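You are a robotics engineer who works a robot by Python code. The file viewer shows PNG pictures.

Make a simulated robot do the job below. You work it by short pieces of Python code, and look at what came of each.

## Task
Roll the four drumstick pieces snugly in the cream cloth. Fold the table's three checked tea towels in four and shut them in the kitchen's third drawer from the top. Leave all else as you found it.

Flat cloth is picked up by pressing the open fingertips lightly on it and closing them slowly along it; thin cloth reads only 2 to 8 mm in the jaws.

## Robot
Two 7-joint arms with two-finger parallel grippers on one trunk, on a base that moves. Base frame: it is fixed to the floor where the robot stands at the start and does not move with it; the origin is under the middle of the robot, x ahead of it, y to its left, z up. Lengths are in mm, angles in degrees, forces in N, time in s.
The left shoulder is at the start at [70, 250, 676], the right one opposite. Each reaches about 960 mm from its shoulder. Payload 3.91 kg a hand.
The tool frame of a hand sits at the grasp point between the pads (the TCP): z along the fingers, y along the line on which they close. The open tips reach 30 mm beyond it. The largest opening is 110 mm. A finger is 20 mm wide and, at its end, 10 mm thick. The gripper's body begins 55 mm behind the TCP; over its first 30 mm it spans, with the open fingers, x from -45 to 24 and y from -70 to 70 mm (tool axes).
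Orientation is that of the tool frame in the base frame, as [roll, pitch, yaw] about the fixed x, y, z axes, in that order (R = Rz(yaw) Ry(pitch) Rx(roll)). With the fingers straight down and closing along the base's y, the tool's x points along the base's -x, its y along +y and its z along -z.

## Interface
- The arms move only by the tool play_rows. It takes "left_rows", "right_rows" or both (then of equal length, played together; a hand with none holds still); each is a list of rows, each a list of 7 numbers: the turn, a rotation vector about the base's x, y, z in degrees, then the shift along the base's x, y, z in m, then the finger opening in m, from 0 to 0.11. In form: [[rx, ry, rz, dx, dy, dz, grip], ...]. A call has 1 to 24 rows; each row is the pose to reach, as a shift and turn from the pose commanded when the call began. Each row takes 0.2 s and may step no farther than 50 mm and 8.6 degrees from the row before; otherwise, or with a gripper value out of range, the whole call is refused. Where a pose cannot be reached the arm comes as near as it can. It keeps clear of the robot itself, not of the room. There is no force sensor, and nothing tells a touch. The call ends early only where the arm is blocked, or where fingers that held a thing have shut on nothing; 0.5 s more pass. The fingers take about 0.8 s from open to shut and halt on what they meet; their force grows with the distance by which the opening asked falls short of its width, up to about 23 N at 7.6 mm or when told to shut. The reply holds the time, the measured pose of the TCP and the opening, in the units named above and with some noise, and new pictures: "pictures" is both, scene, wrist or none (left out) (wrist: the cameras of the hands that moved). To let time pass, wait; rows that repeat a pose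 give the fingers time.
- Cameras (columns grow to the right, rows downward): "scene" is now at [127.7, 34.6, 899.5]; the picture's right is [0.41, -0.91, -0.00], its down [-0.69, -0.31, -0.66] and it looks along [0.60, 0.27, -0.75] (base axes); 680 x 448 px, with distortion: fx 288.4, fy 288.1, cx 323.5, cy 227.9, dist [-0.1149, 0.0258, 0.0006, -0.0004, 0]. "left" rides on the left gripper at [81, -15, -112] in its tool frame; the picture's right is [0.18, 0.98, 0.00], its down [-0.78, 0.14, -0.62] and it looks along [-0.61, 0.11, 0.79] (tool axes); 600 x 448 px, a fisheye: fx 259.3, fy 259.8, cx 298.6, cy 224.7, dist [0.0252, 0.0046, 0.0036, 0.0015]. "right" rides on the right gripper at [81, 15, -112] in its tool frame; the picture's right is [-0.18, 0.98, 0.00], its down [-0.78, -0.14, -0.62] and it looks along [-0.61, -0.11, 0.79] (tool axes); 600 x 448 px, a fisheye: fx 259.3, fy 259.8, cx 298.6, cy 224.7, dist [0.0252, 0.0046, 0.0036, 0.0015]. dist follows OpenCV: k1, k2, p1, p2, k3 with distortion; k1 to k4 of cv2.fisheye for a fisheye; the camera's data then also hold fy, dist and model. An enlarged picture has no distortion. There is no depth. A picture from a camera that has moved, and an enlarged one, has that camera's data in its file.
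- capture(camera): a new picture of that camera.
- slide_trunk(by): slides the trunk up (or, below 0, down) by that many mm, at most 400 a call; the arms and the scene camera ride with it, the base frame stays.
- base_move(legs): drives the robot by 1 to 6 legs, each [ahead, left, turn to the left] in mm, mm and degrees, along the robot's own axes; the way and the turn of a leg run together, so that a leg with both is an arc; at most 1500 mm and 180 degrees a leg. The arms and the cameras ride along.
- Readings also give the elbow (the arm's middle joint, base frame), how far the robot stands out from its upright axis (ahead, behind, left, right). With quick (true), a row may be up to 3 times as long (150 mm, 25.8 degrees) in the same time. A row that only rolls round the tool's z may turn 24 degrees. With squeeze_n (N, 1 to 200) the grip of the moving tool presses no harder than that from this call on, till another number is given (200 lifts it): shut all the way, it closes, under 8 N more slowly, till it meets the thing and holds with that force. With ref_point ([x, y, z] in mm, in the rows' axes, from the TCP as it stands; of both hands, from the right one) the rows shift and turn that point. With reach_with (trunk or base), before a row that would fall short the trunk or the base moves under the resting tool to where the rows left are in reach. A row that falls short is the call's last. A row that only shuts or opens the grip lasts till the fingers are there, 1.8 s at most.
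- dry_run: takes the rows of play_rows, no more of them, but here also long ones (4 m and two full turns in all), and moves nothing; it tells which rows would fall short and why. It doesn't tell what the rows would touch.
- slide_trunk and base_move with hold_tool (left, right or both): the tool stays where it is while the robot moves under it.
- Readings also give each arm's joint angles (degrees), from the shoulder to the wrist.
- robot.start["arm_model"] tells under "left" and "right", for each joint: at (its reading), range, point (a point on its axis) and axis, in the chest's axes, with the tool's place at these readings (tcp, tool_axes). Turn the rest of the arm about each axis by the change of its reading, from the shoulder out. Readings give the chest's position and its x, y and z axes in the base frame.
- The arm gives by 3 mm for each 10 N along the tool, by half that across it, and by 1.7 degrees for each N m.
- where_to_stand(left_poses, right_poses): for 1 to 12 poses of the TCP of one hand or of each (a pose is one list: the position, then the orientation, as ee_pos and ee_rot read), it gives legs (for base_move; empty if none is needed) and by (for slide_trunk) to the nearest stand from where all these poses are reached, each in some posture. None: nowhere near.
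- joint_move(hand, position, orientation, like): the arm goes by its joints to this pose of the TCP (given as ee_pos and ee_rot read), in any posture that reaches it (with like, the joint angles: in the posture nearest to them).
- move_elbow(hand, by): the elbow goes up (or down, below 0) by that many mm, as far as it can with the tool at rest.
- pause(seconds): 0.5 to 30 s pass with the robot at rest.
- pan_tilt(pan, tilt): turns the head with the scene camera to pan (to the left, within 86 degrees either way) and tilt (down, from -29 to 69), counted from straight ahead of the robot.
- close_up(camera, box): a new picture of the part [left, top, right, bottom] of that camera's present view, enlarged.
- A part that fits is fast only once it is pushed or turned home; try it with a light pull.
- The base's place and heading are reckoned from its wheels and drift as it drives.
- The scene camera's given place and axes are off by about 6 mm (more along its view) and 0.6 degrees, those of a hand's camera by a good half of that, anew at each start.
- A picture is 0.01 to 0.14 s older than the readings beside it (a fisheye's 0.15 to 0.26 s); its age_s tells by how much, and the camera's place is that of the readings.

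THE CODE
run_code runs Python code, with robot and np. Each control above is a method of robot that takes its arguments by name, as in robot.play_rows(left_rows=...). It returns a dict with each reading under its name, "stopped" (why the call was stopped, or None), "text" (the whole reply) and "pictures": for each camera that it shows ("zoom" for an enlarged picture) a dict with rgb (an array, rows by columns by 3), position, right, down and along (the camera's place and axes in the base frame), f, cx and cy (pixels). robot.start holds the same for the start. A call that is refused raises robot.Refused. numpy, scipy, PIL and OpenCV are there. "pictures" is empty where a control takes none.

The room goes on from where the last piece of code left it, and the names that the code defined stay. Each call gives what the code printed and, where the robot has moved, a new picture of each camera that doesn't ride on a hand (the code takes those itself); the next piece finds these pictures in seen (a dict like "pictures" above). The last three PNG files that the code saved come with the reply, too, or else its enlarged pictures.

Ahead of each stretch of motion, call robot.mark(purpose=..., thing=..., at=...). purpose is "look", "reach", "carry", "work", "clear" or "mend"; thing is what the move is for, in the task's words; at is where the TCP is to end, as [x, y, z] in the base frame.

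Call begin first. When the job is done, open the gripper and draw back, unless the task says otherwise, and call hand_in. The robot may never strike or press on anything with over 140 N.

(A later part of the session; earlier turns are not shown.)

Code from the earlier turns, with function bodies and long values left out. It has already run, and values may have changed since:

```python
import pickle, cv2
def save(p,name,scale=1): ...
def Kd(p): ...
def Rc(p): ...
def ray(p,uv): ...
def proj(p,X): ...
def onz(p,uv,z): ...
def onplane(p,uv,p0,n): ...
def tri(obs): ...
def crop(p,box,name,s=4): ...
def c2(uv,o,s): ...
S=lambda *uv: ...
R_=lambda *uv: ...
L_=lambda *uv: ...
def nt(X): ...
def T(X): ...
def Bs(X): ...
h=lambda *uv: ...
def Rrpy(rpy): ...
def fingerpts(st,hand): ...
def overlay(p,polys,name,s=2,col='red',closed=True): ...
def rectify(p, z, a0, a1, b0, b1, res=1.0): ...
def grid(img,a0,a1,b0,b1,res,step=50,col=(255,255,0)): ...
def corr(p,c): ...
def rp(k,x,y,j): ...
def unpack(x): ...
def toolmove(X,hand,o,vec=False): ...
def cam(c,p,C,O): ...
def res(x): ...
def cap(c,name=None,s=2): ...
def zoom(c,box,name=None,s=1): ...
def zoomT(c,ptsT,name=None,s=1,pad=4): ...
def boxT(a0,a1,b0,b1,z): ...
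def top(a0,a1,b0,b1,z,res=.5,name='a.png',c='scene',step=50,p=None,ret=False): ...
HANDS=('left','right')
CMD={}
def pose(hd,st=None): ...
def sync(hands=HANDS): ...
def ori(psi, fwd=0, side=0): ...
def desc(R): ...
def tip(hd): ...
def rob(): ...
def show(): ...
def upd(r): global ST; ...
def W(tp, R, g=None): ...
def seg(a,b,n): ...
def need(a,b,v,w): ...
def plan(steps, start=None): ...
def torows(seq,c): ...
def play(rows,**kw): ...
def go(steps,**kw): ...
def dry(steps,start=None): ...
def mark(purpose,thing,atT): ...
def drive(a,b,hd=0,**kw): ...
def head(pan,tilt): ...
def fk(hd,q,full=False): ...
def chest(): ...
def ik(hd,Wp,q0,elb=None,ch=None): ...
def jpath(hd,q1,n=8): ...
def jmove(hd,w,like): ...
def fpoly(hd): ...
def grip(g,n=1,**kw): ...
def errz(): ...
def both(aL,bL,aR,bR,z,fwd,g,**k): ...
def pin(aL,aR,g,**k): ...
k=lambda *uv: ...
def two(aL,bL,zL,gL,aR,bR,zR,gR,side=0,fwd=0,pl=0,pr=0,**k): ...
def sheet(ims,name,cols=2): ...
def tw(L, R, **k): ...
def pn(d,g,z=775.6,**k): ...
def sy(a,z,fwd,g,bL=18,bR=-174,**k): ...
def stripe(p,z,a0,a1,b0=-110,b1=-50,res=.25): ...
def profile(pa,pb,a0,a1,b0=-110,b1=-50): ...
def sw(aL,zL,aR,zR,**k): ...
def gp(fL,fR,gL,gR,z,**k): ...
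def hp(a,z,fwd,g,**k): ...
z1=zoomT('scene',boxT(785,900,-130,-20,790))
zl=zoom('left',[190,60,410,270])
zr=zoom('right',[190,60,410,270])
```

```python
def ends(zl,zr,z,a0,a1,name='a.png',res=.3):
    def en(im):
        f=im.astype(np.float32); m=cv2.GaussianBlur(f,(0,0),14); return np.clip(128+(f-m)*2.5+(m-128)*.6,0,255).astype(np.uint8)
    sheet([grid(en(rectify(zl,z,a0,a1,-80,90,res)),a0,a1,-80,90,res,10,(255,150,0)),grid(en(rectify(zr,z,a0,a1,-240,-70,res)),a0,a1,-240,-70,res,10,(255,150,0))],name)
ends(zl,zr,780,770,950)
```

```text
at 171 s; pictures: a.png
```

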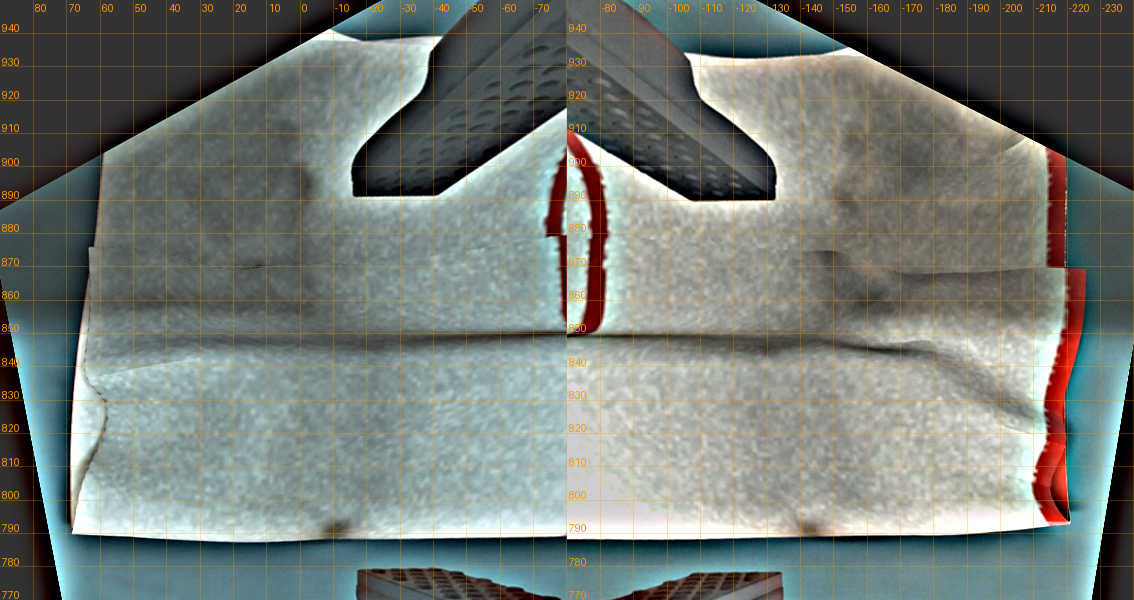

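```python
def fp(aL,aR,zF,th,g,**k):
    c,s=np.cos(np.radians(th)),np.sin(np.radians(th))
    return tw((aL-g/2*c,-4,zF+g/2*s-1,-89.3,th,0,g),(aR-g/2*c,-148,zF+g/2*s-.2,90.7,th,0,g),**k)
mark('work','the cream cloth',[866,-4,814])
go([fp(868,871,796,24,62,v=12),fp(865,868,781.3,24,62,v=5)]); print(errz())
go([fp(865,868,781.3,24,38,n=6)],squeeze_n=10); show()
pS=zoomT('scene',boxT(770,970,-250,100,780),'b.png',1.5)
zl=zoom('left',[190,60,410,270]); zr=zoom('right',[190,60,410,270]); sheet([zl,zr],'a.png')
```

```text
({'left': 2.0, 'right': 1.3}, {'left': 794.8, 'right': 795.0})
left tip [846.3  -4.  789.9] ori [270.7  24.   -0. ] open 35.9 err [-1.3  0.   1.9] q [ 86  27 -95  97 108 -92 -18] elb [ 798.  339. 1033.]
right tip [ 849.4 -147.3  789.6] ori [90.6 24.1  0.2] open 36.9 err [-1.2  0.8  0.8] q [ 89  26 -99  96 111 -90 -23] elb [ 791. -482. 1053.]
t 173.7 rob [355.7 -72.   -0.4] chest z 1060.0 stopped None
at 174 s; pictures: scene, b.png, a.png
```

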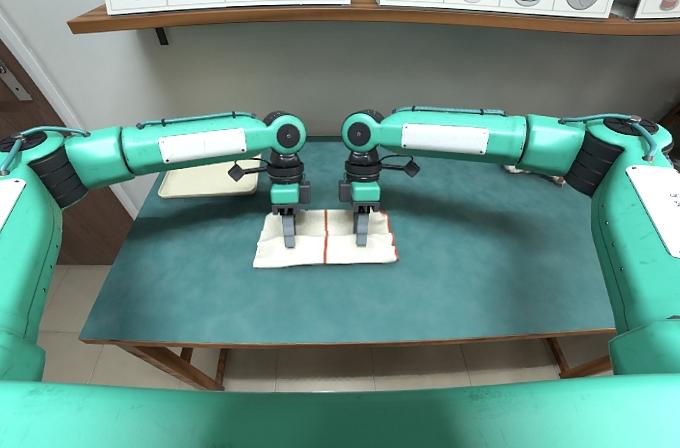

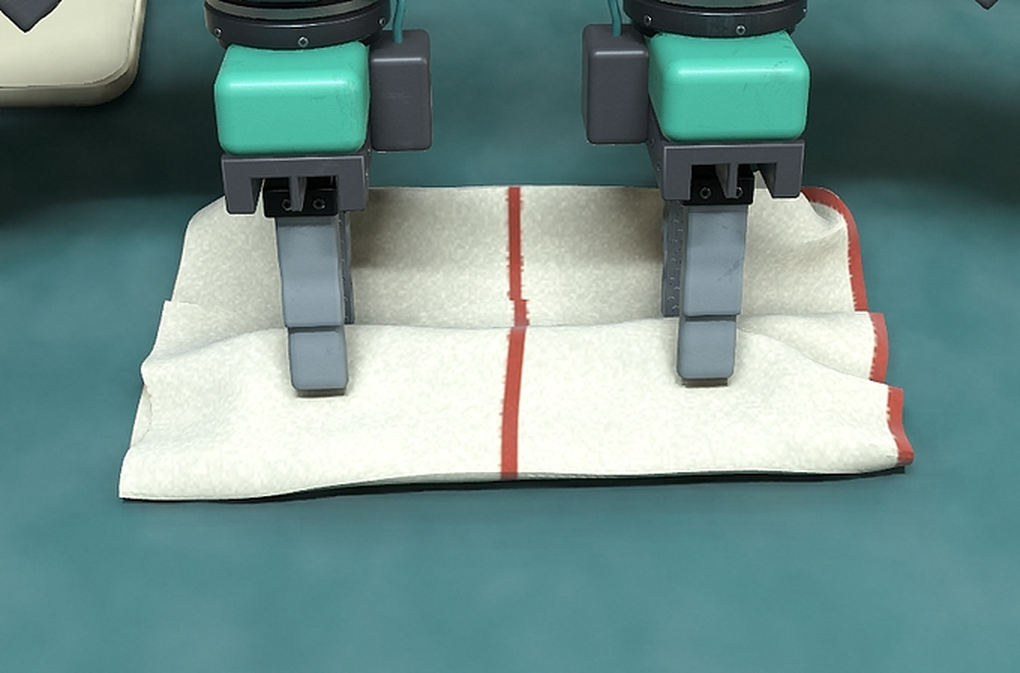

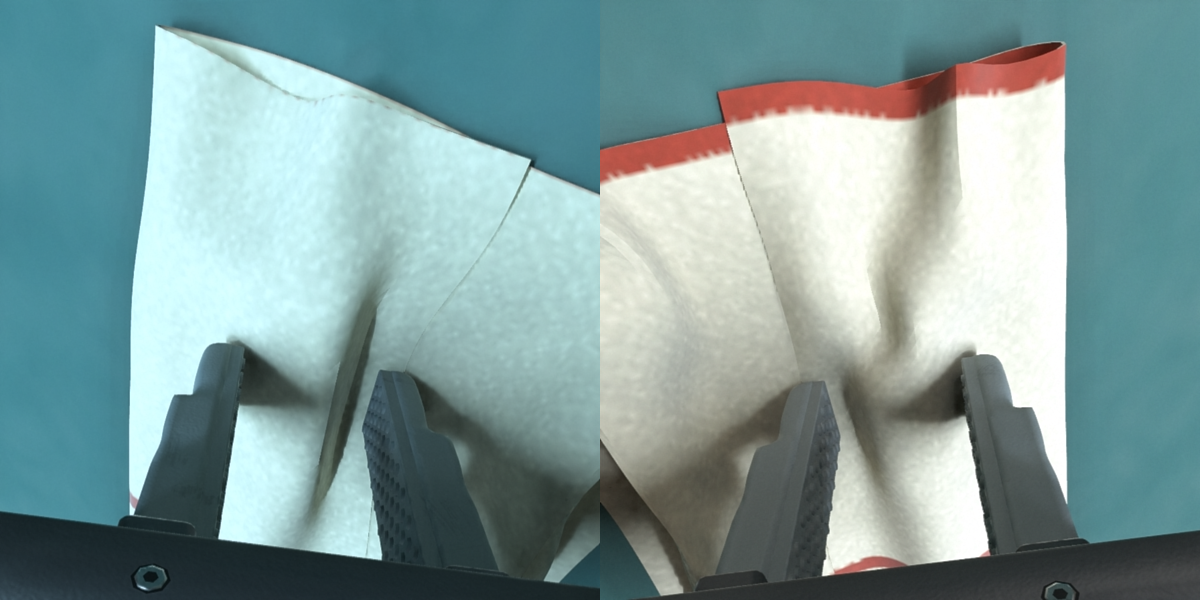

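```python
def rp_(aL,aR,zR,th,g,**k):  # pose by the rear finger's inner tip edge
    c,s=np.cos(np.radians(th)),np.sin(np.radians(th))
    return tw((aL+g/2*c,-4,zR-g/2*s-1,-89.3,th,0,g),(aR+g/2*c,-148,zR-g/2*s-.2,90.7,th,0,g),**k)
mark('work','the cream cloth',[890,-4,822])
go([rp_(829,832,791.5,17,38,v=4,w=4),rp_(841,844,791.5,22,26,n=3)]); print(errz())
go([rp_(848,851,791.5,4,26,v=5,w=5),rp_(872,875,791.5,3,26,v=5)]); show()
pS=zoomT('scene',boxT(770,970,-250,100,780),'b.png',1.5)
zl=zoom('left',[190,60,410,270]); zr=zoom('right',[190,60,410,270]); sheet([zl,zr],'a.png')
```

```text
({'left': 4.0, 'right': 3.0}, {'left': 789.7, 'right': 789.4})
STOPPED stopped in row 4 (left hand): the held thing left the tool; the commanded pose is now the measured one chunk 0
left tip [859.8  -3.8 792.6] ori [270.6   8.6  -0. ] open 25.0 err [0. 0. 0.] q [ 89  29 -96 106  96 -86 -12] elb [ 793.  352. 1052.]
right tip [ 862.8 -147.5  792.1] ori [90.6  8.5  0.1] open 25.5 err [0. 0. 0.] q [  93   28 -101  106   98  -82  -16] elb [ 784. -496. 1076.]
t 176.7 rob [355.8 -72.1  -0.4] chest z 1059.4 stopped stopped in row 4 (left hand): the held thing left the tool; the commanded pose is now the measured one
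at 177 s; pictures: scene, b.png, a.png
```

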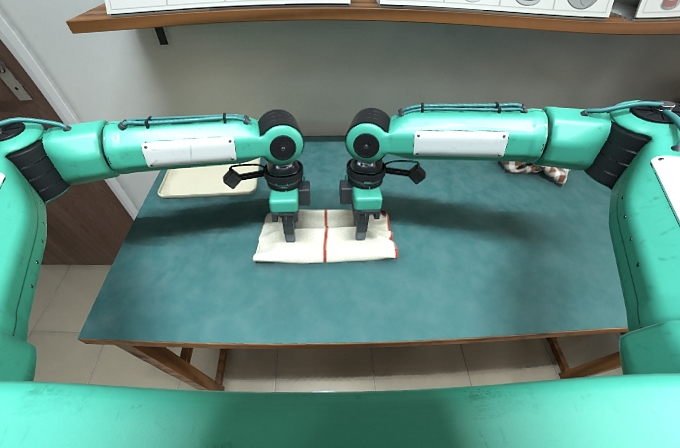

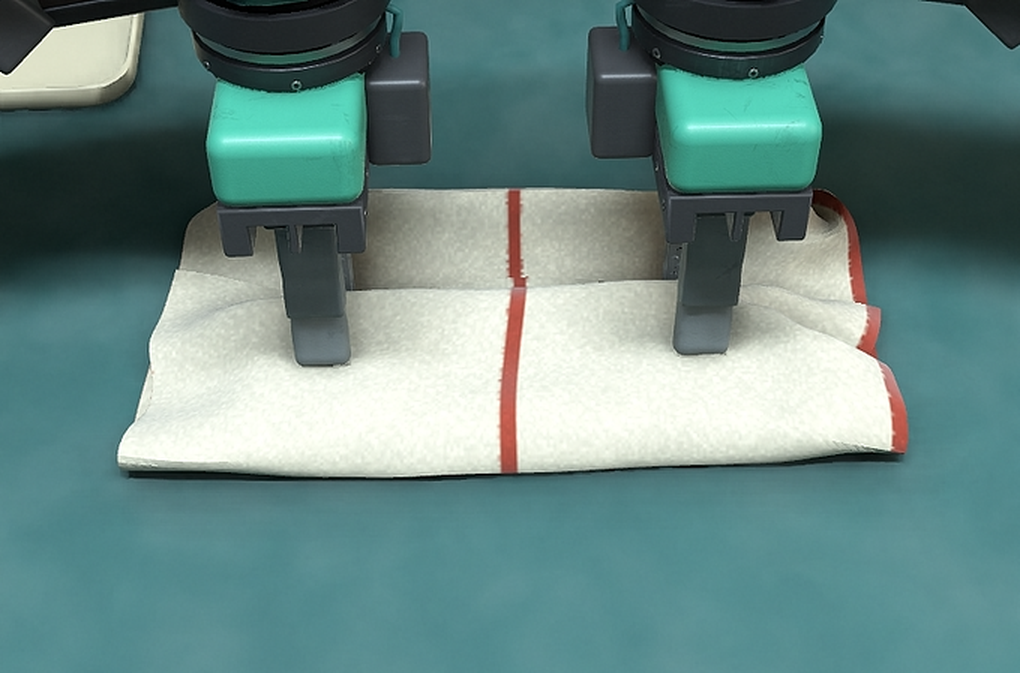

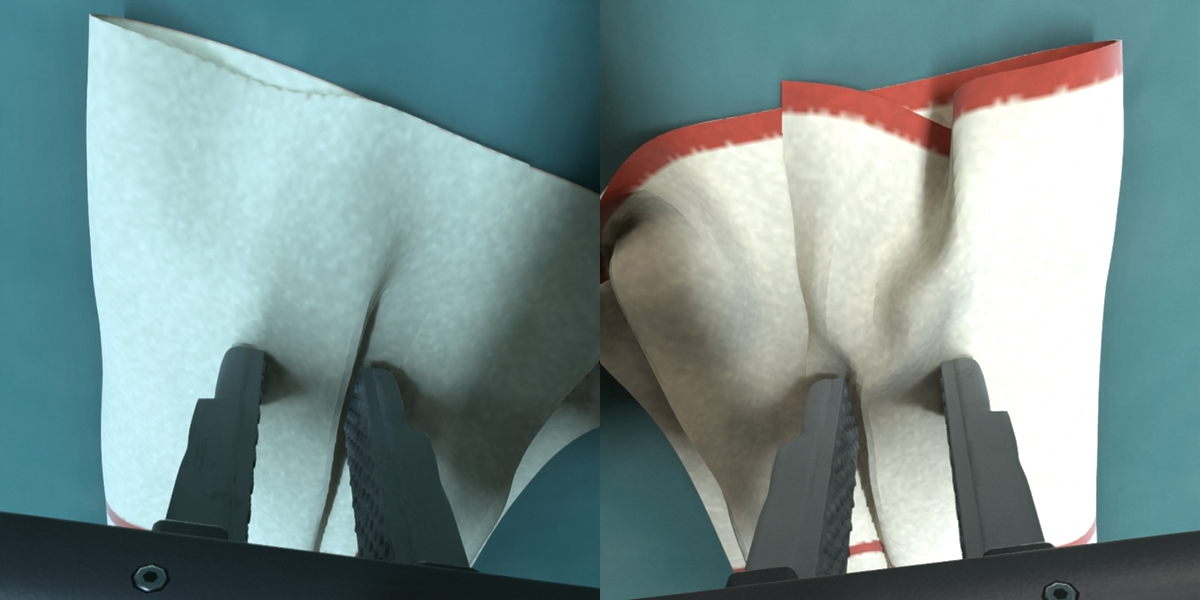

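```python
mark('mend','the cream cloth',[815,-4,811])
go([hp(866,803,4,30,v=8),hp(862,801,0,40,v=8),gp(879,882,84,84,800,n=3),gp(879,882,84,84,781.5,v=7),gp(845,847,76,76,780.8,v=6)]); show()
pS=zoomT('scene',boxT(760,960,-250,100,780),'b.png',1.5)
zl=zoom('left',[190,60,410,270]); zr=zoom('right',[190,60,410,270]); ends(zl,zr,784,750,930)
print([(a,float(z)) for a,z in profile(zl,zr,770,900)])
```

```text
left tip [806.6  -4.  779.2] ori [270.5  -0.2   0.2] open 75.9 err [-0.5  0.2 -0.6] q [ 88  31 -98 120  84 -83   1] elb [ 787.  364. 1048.]
right tip [ 808.6 -147.9  780.4] ori [90.7 -0.6  0.2] open 76.0 err [-0.7  0.2 -0.2] q [  93   30 -103  120   86  -79   -1] elb [ 778. -509. 1078.]
t 180.5 rob [355.8 -72.1  -0.4] chest z 1062.4 stopped None
[]
at 181 s; pictures: scene, b.png, a.png
```

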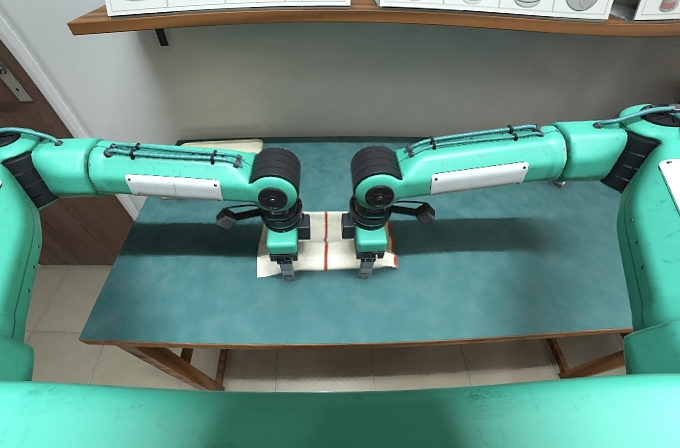

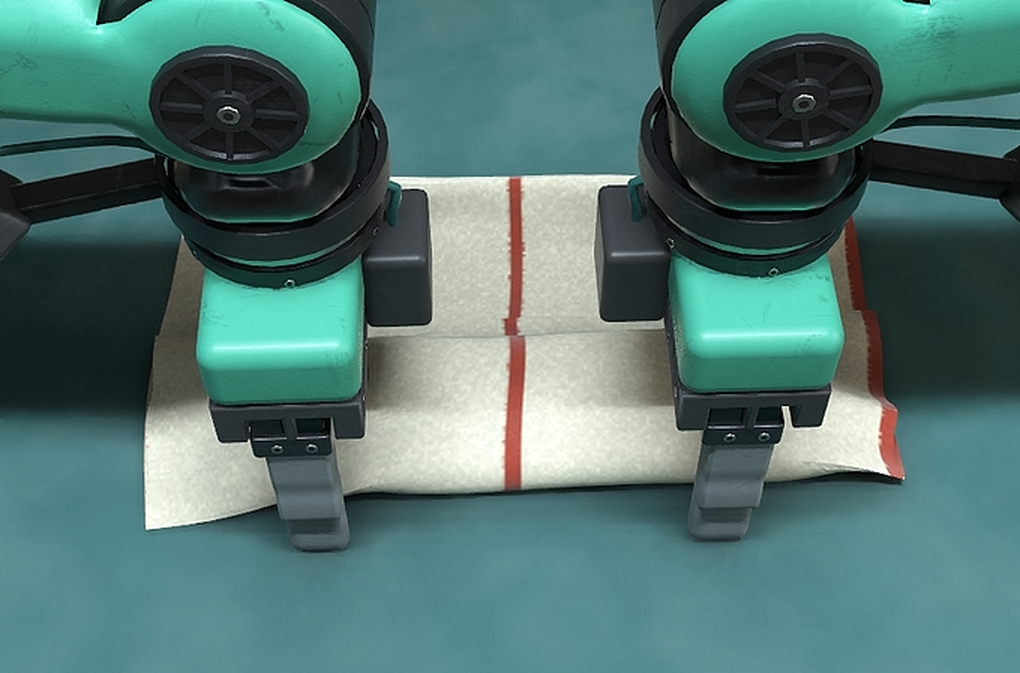

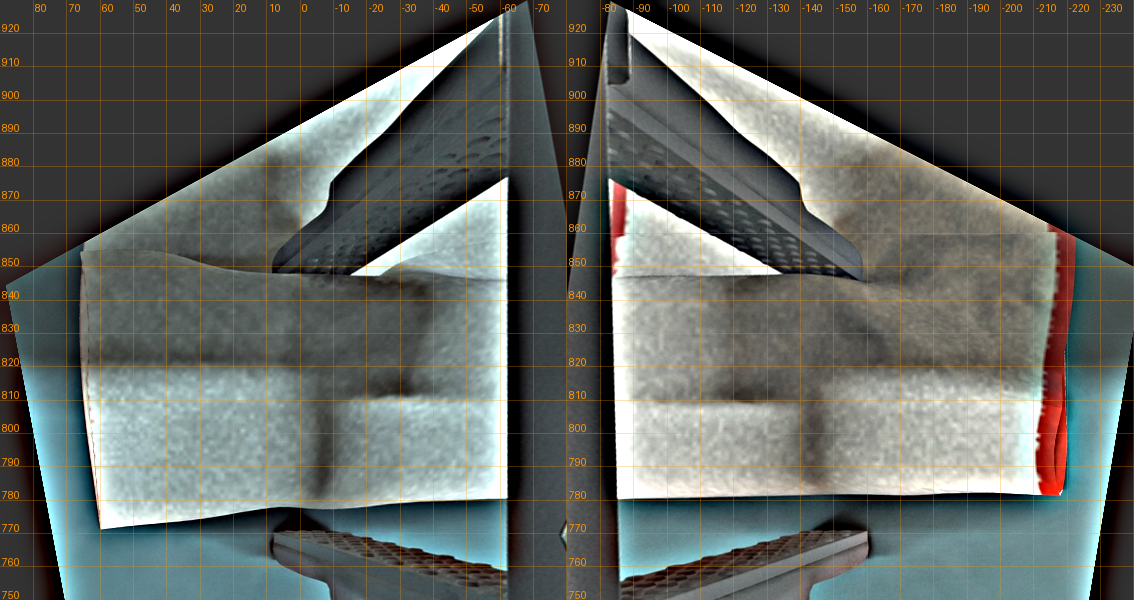

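```python
mark('work','the cream cloth',[860,-4,820])
go([gp(849,851,76,76,785,v=5),rp_(786,788,800,4,70,v=8),rp_(792,794,798,9,68,v=8),rp_(792,794,791.3,9,68,v=4)]); print(errz())
go([rp_(816,818,791.3,13,46,n=5),rp_(834,836,791.3,3,46,n=4)]); show()
pS=zoomT('scene',boxT(760,960,-250,100,780),'b.png',1.5)
zl=zoom('left',[190,60,410,270]); zr=zoom('right',[190,60,410,270]); sheet([zl,zr],'a.png')
```

```text
({'left': 3.7, 'right': 2.9}, {'left': 788.7, 'right': 788.6})
left tip [856.8  -4.2 791.8] ori [270.5   3.3   0.1] open 46.0 err [-0.1 -0.2  2.7] q [ 90  29 -96 110  90 -84  -8] elb [ 790.  356. 1054.]
right tip [ 858.2 -147.1  792.1] ori [90.7  3.2 -0.1] open 45.2 err [-0.6  0.9  2.2] q [  94   29 -102  110   93  -80  -12] elb [ 781. -501. 1082.]
t 185.1 rob [355.8 -72.1  -0.4] chest z 1058.7 stopped None
at 185 s; pictures: scene, b.png, a.png
```

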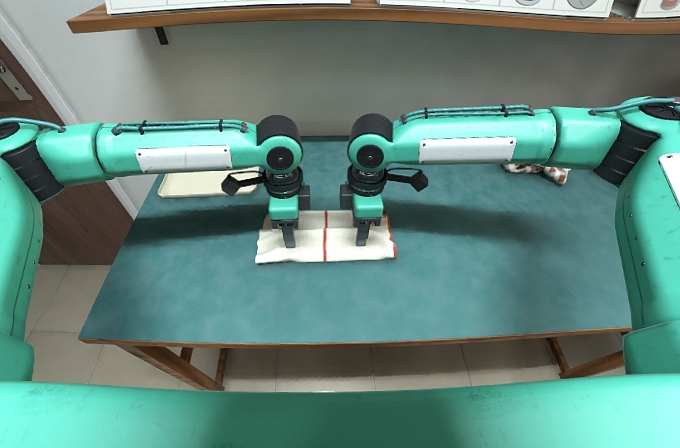

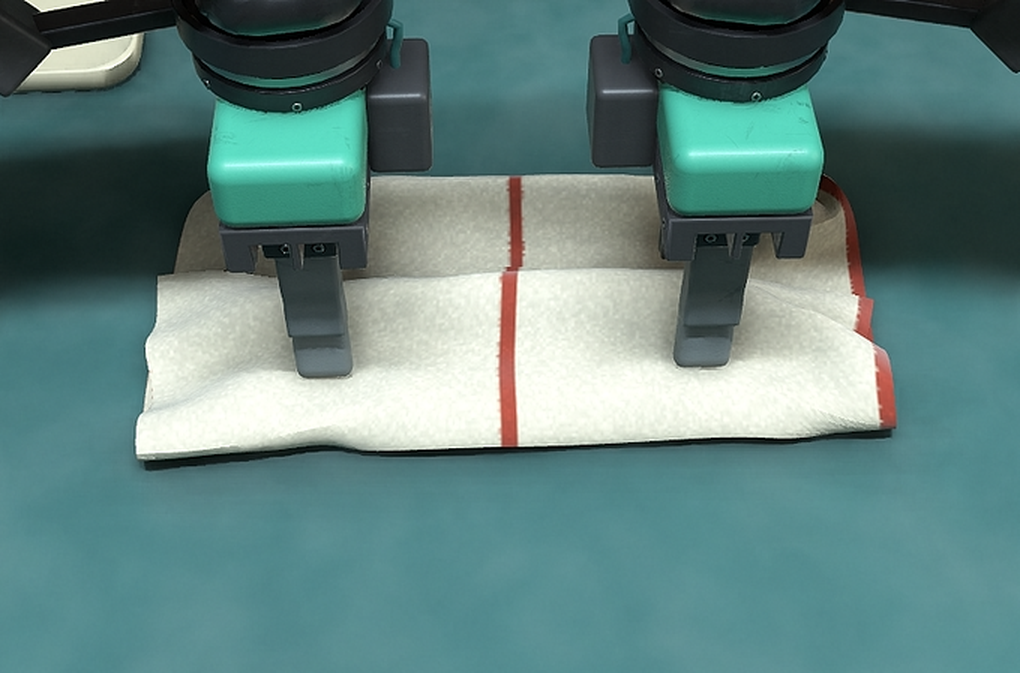

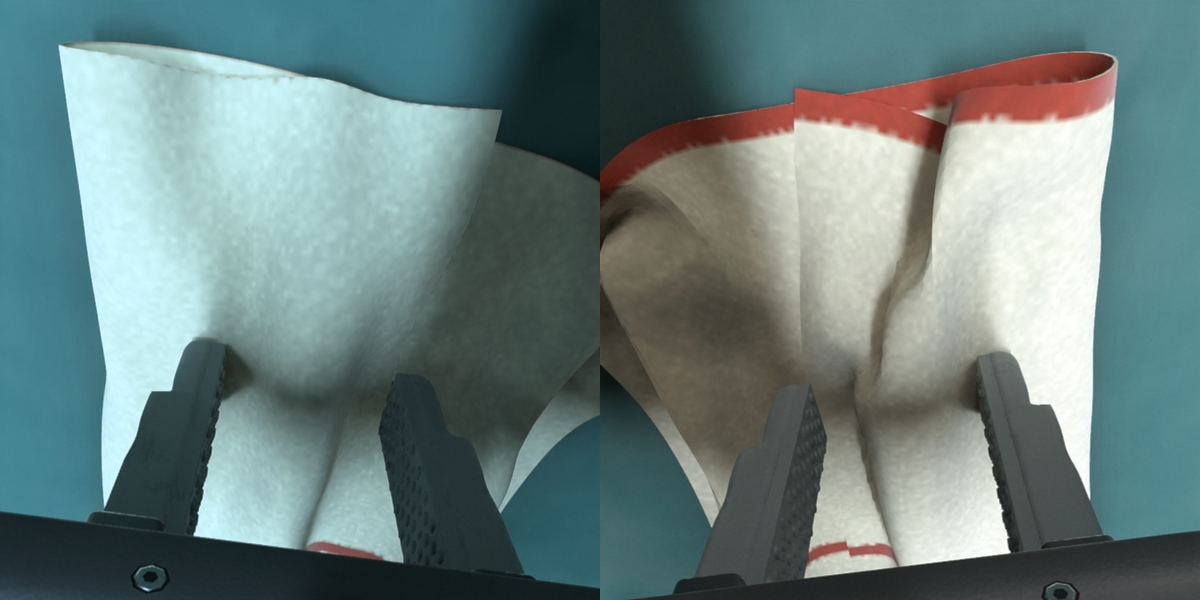

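```python
ends(zl,zr,781,780,940,'c.png')
go([rp_(834,836,791.3,15.5,46,n=3)]); print(errz())
go([rp_(856,858,791.3,25,26,n=5)]); show()
pS=zoomT('scene',boxT(760,960,-250,100,780),'b.png',1.5)
zl=zoom('left',[190,60,410,270]); zr=zoom('right',[190,60,410,270]); sheet([zl,zr],'a.png')
```

```text
({'left': 2.6, 'right': 1.7}, {'left': 786.7, 'right': 786.7})
left tip [868.2  -4.6 789.1] ori [270.5  25.2   0.1] open 27.1 err [ 0.5 -0.5  4.2] q [ 86  25 -94  92 109 -94 -22] elb [ 801.  329. 1030.]
right tip [ 870.2 -147.2  788.5] ori [90.5 24.8  0.1] open 26.3 err [0.4 0.8 2.9] q [ 89  25 -99  92 111 -91 -26] elb [ 795. -474. 1052.]
t 187.7 rob [355.8 -72.1  -0.4] chest z 1059.9 stopped None
at 188 s; pictures: scene, c.png, b.png, a.png
```

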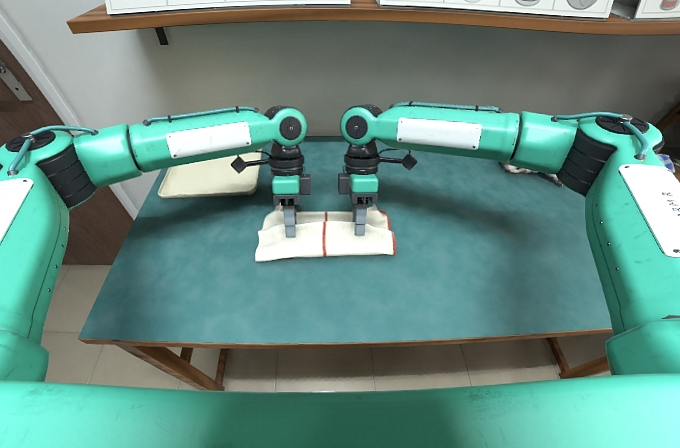

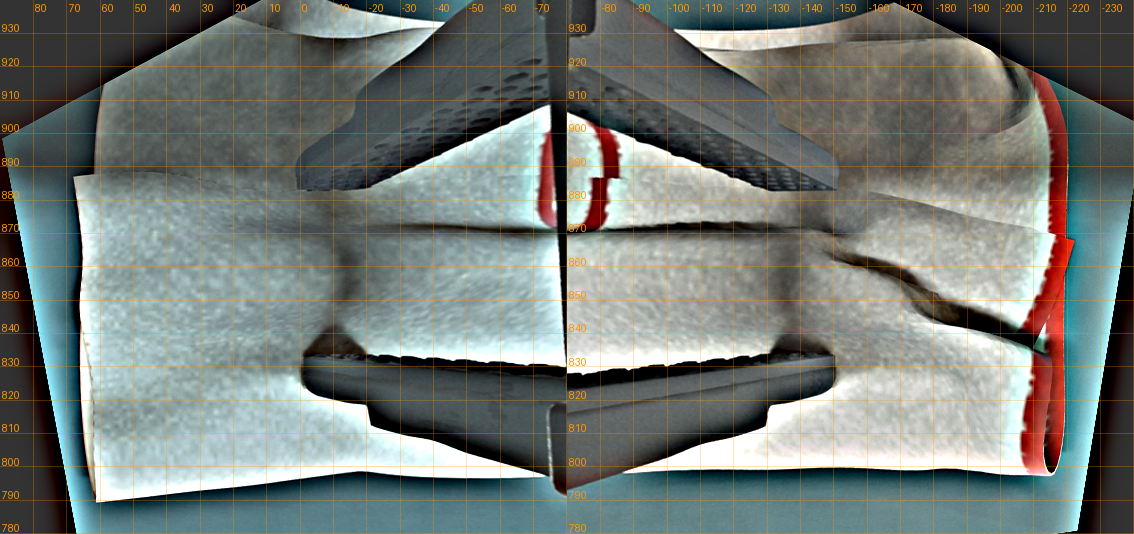

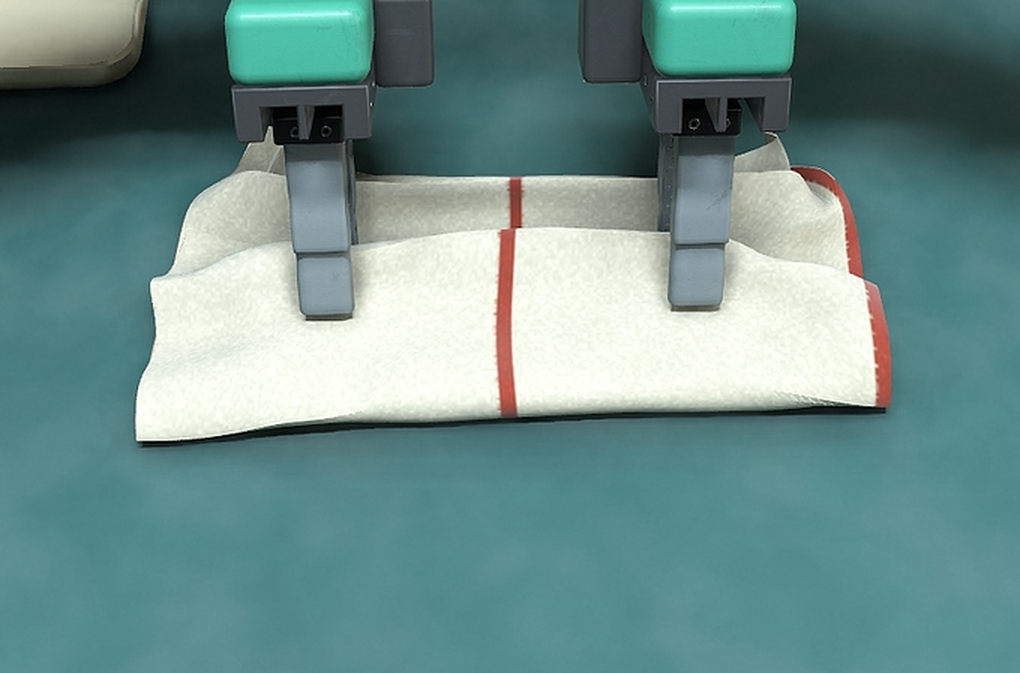

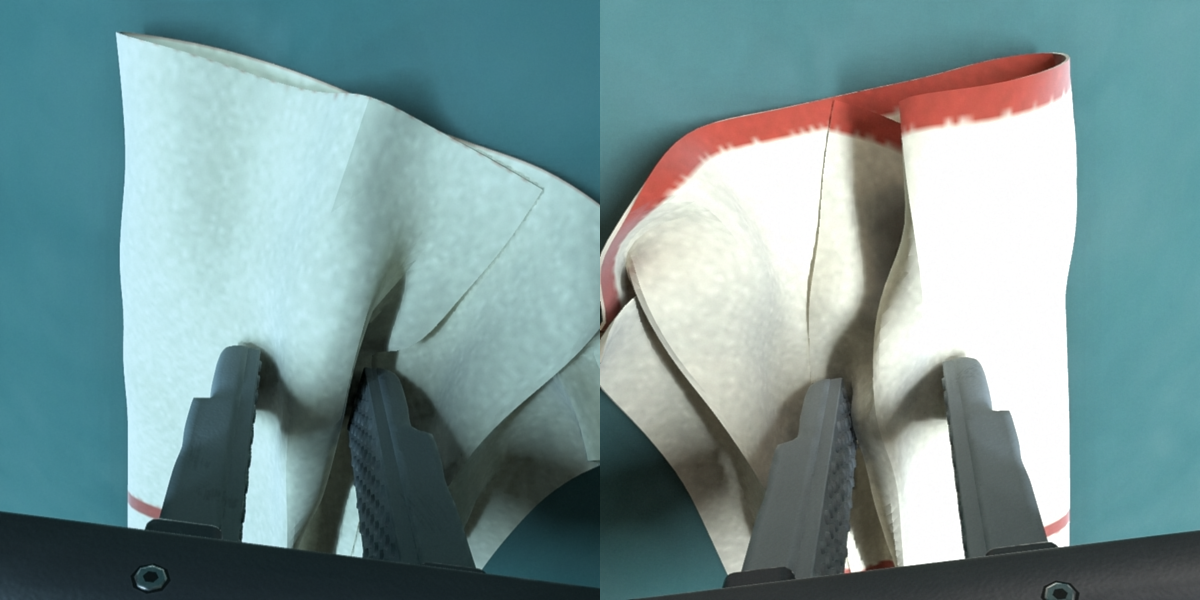

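```python
mark('mend','the cream cloth',[795,-4,821])
go([rp_(853,855,791.6,0,28,w=7),rp_(783,785,791.6,0,28,v=8)]); show()
pS=zoomT('scene',boxT(740,950,-250,100,780),'b.png',1.5)
zl=zoom('left',[190,60,410,270]); zr=zoom('right',[190,60,410,270]); ends(zl,zr,784,740,920)
```

```text
left tip [796.8  -5.1 794.7] ori [270.6  -0.6  -0. ] open 25.6 err [-0.5 -1.1  4.1] q [ 90  30 -98 122  85 -83   3] elb [ 787.  363. 1060.]
right tip [ 798.6 -147.9  794.7] ori [90.5 -0.7 -0.2] open 27.3 err [-0.8 -0.   3.3] q [  95   31 -103  122   87  -79    0] elb [ 776. -512. 1087.]
t 191.5 rob [355.7 -72.   -0.4] chest z 1060.7 stopped None
at 192 s; pictures: scene, b.png, a.png
```

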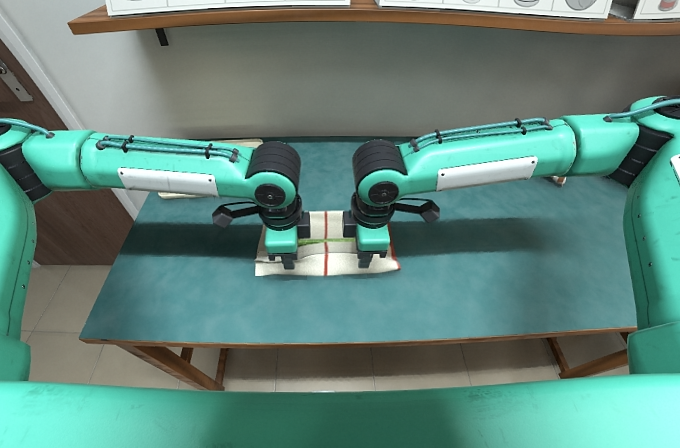

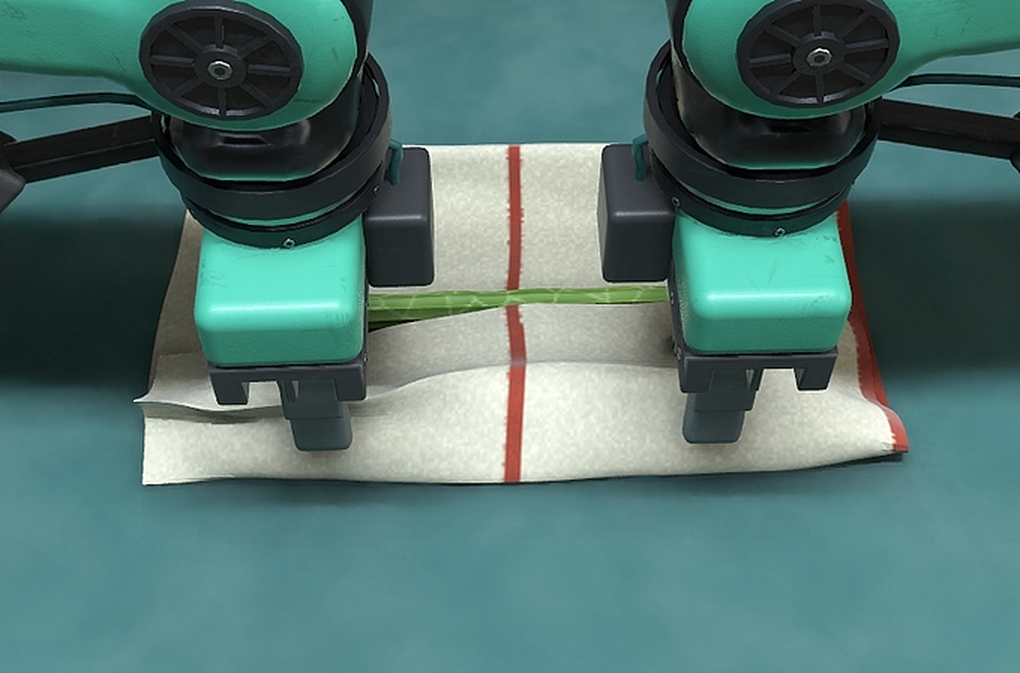

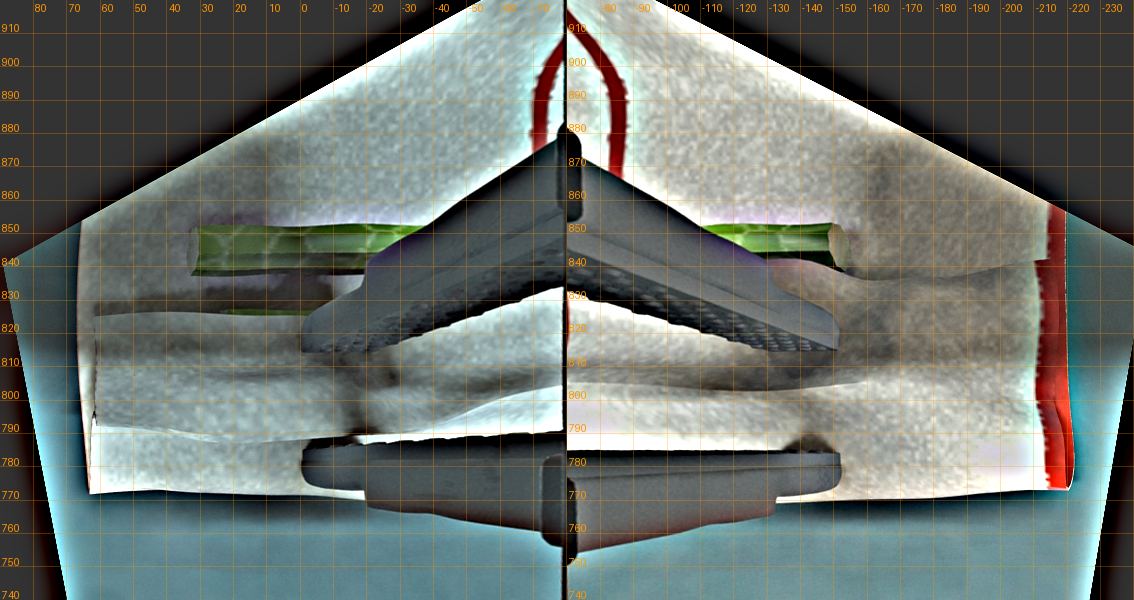

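```python
go([rp_(786,788,792.2,0,46,n=5),rp_(814,815,792.2,0,46,v=7)]); print(errz())
go([rp_(816,817,812,0,70,v=8),gp(888,890,100,100,815,n=3)]); show()
pS=zoomT('scene',boxT(740,950,-250,100,780),'b.png',1.5)
zl=zoom('left',[190,60,410,270]); zr=zoom('right',[190,60,410,270]); ends(zl,zr,782,760,940)
print([(a,float(z)) for a,z in profile(zl,zr,770,900)])
```

```text
({'left': 2.8, 'right': 2.0}, {'left': 794.0, 'right': 794.0})
left tip [837.7  -4.  813.7] ori [270.8   0.    0. ] open 99.7 err [-0.3 -0.  -0.3] q [ 92  30 -96 116  89 -84  -3] elb [ 788.  363. 1071.]
right tip [ 839.7 -147.7  814.4] ori [90.7 -0.4 -0.2] open 100.4 err [-0.5  0.2 -0.4] q [  96   31 -101  116   91  -80   -7] elb [ 775. -509. 1097.]
t 195.9 rob [355.7 -72.   -0.4] chest z 1060.5 stopped None
[(788, 789.1), (792, 790.7), (796, 791.8), (800, 792.4), (804, 792.5), (808, 792.4), (812, 792.3), (816, 792.2), (820, 792.3), (824, 792.4), (828, 792.8), (832, 793.2), (836, 793.7), (840, 794.0), (844, 794.2), (848, 794.3), (852, 794.1), (856, 793.6), (860, 793.0), (864, 792.2), (868, 791.2), (872, 789.8), (876, 788.2), (880, 785.8), (884, 784.8), (888, 778.4), (892, 777.0), (896, 776.9), (900, 778.7)]
at 196 s; pictures: scene, b.png, a.png
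```

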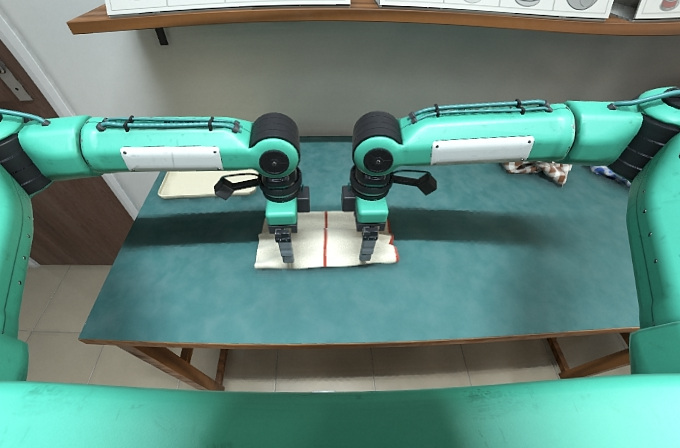

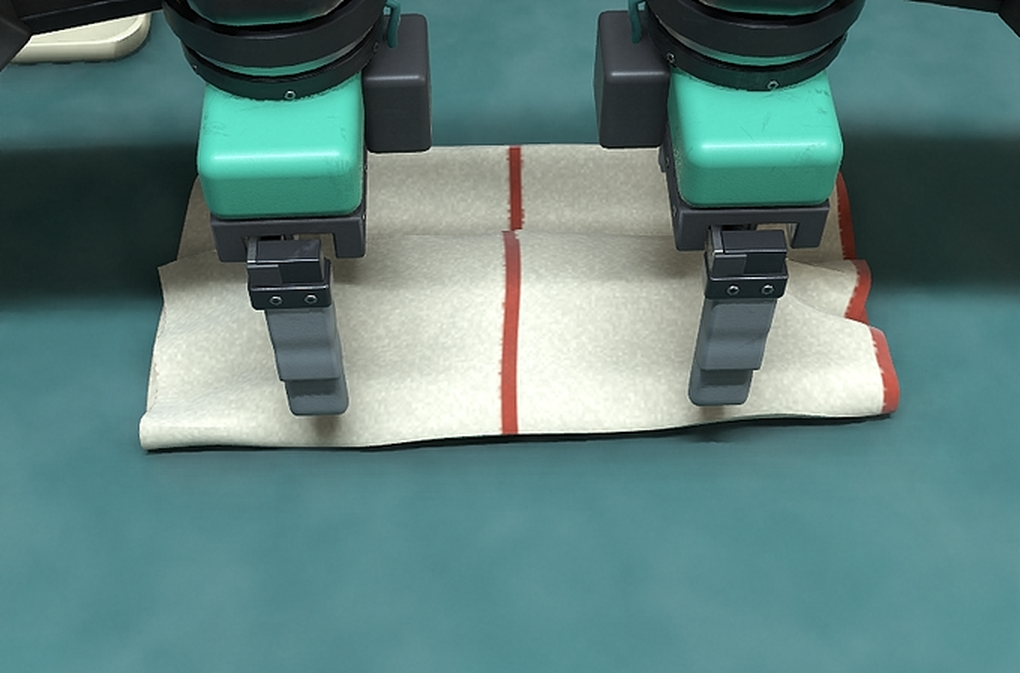

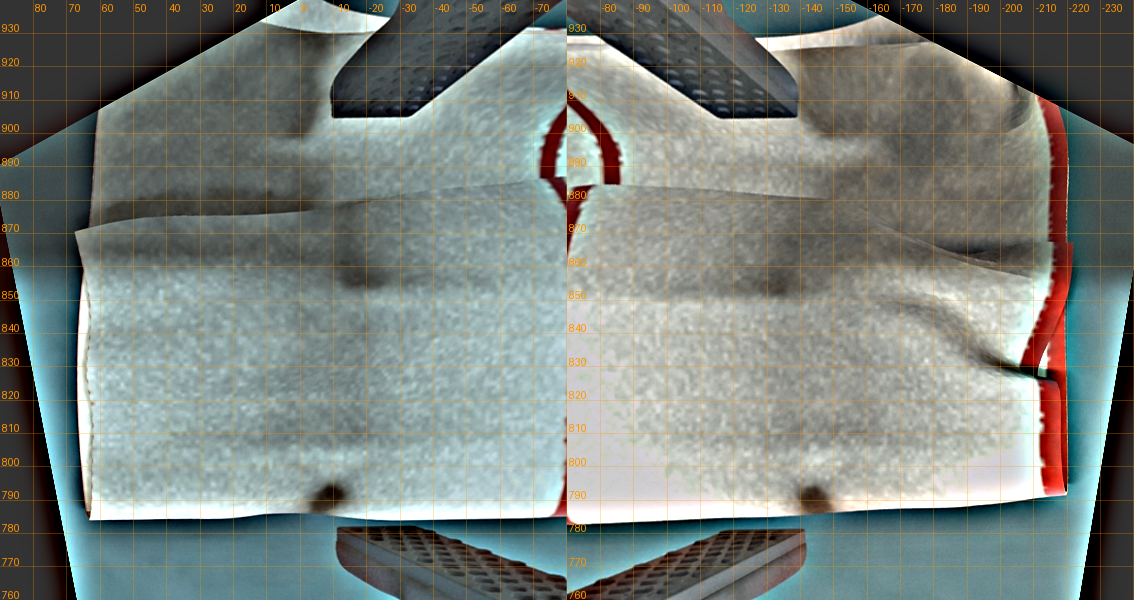

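```python
mark('work','the cream cloth',[808,-4,811])
go([gp(858,859,86,86,800,v=12),gp(857,858,86,86,781.5,v=6),gp(843,844,76,76,781.5,v=5)]); show()
pS=zoomT('scene',boxT(740,950,-250,100,780),'b.png',1.5)
zl=zoom('left',[190,60,410,270]); zr=zoom('right',[190,60,410,270]); ends(zl,zr,782,750,900)
```

```text
STOPPED stopped in row 9 (right hand): the arm was blocked; the commanded pose is now the measured one chunk 0
left tip [811.5  -3.8 791.1] ori [270.8  -3.6  -0.1] open 75.8 err [0. 0. 0.] q [ 91  30 -99 122  83 -82   4] elb [ 787.  363. 1063.]
right tip [ 813.4 -145.8  790.3] ori [91.1 -4.  -0.5] open 78.8 err [0. 0. 0.] q [  95   31 -104  122   84  -78    0] elb [ 776. -511. 1086.]
t 198.3 rob [355.8 -72.1  -0.4] chest z 1057.2 stopped stopped in row 9 (right hand): the arm was blocked; the commanded pose is now the measured one
at 199 s; pictures: scene, b.png, a.png
```

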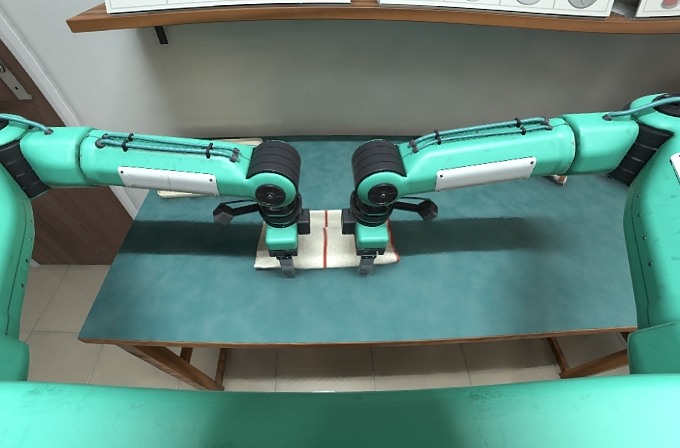

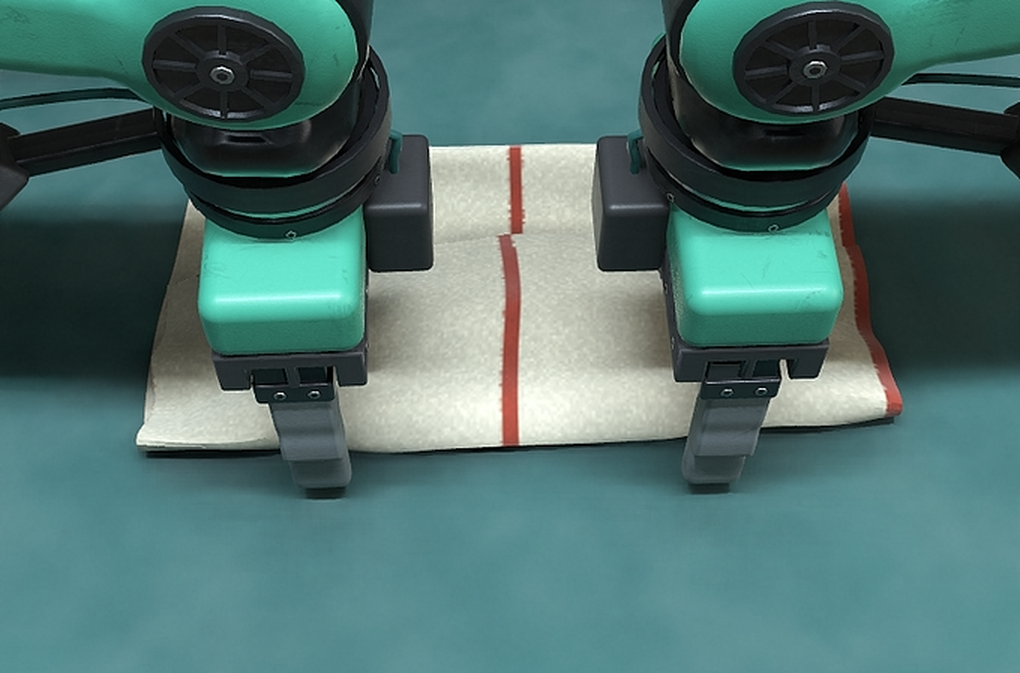

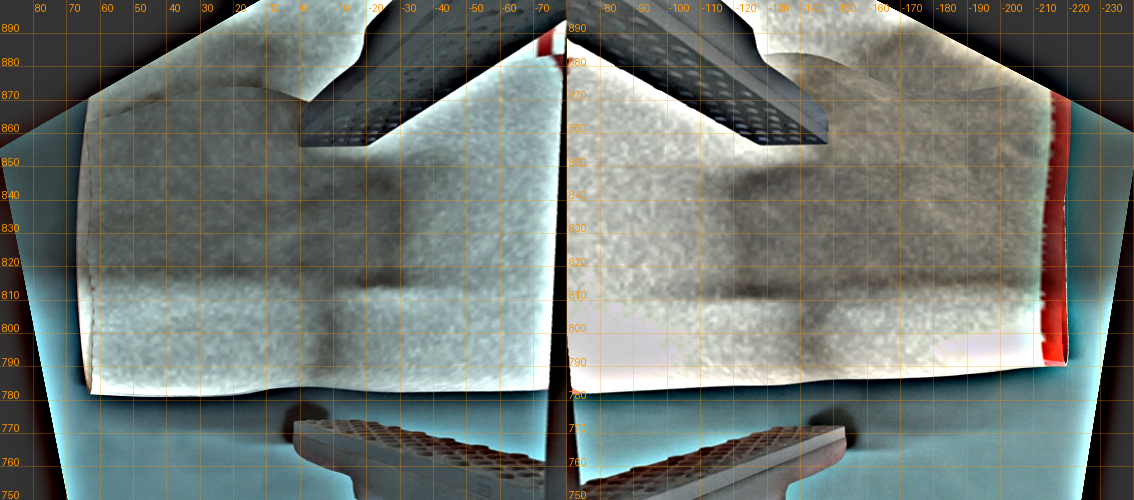

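```python
mark('mend','the cream cloth',[865,-4,826])
go([rp_(776,777,799,-3,76,v=6),rp_(802,803,798,-3,76,v=12),rp_(802,803,792,-3,76,v=4)]); print(errz())
go([rp_(828,829,792,-3,76,v=6)]); print(errz())
go([rp_(826,827,806,-2,80,v=8),gp(892,894,104,104,816,n=3)]); show()
pS=zoomT('scene',boxT(740,950,-250,100,780),'b.png',1.5)
zl=zoom('left',[190,60,410,270]); zr=zoom('right',[190,60,410,270]); sheet([zl,zr],'c.png'); ends(zl,zr,782,770,940)
print([(a,float(z)) for a,z in profile(zl,zr,780,920)])
```

```text
({'left': 2.4, 'right': 1.0}, {'left': 795.3, 'right': 794.7})
({'left': 2.2, 'right': 1.5}, {'left': 795.1, 'right': 795.2})
left tip [838.4  -3.6 812.5] ori [270.5   0.8   0. ] open 103.6 err [-1.2  0.4 -2.5] q [ 92  30 -97 115  90 -84  -4] elb [ 788.  361. 1072.]
right tip [ 840.1 -147.8  815.1] ori [90.2  0.8  0. ] open 104.0 err [-1.5  0.3 -0.7] q [  97   30 -101  115   92  -80   -7] elb [ 776. -508. 1098.]
t 203.1 rob [355.7 -72.   -0.4] chest z 1060.8 stopped None
[(800, 791.3), (804, 792.1), (808, 792.1), (812, 791.7), (816, 791.3), (820, 791.0), (824, 790.6), (828, 790.4), (832, 790.4), (836, 790.8), (840, 791.4), (844, 792.3), (848, 793.3), (852, 794.0), (856, 793.6), (860, 791.9), (864, 788.8), (868, 784.7), (872, 782.5), (876, 780.3), (880, 778.9), (884, 777.9), (888, 777.1), (892, 777.0), (896, 772.6), (900, 776.8), (904, 780.7), (908, 789.8), (912, 799.5), (916, 807.8), (920, 811.3)]
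at 203 s; pictures: scene, b.png, c.png, a.png
```

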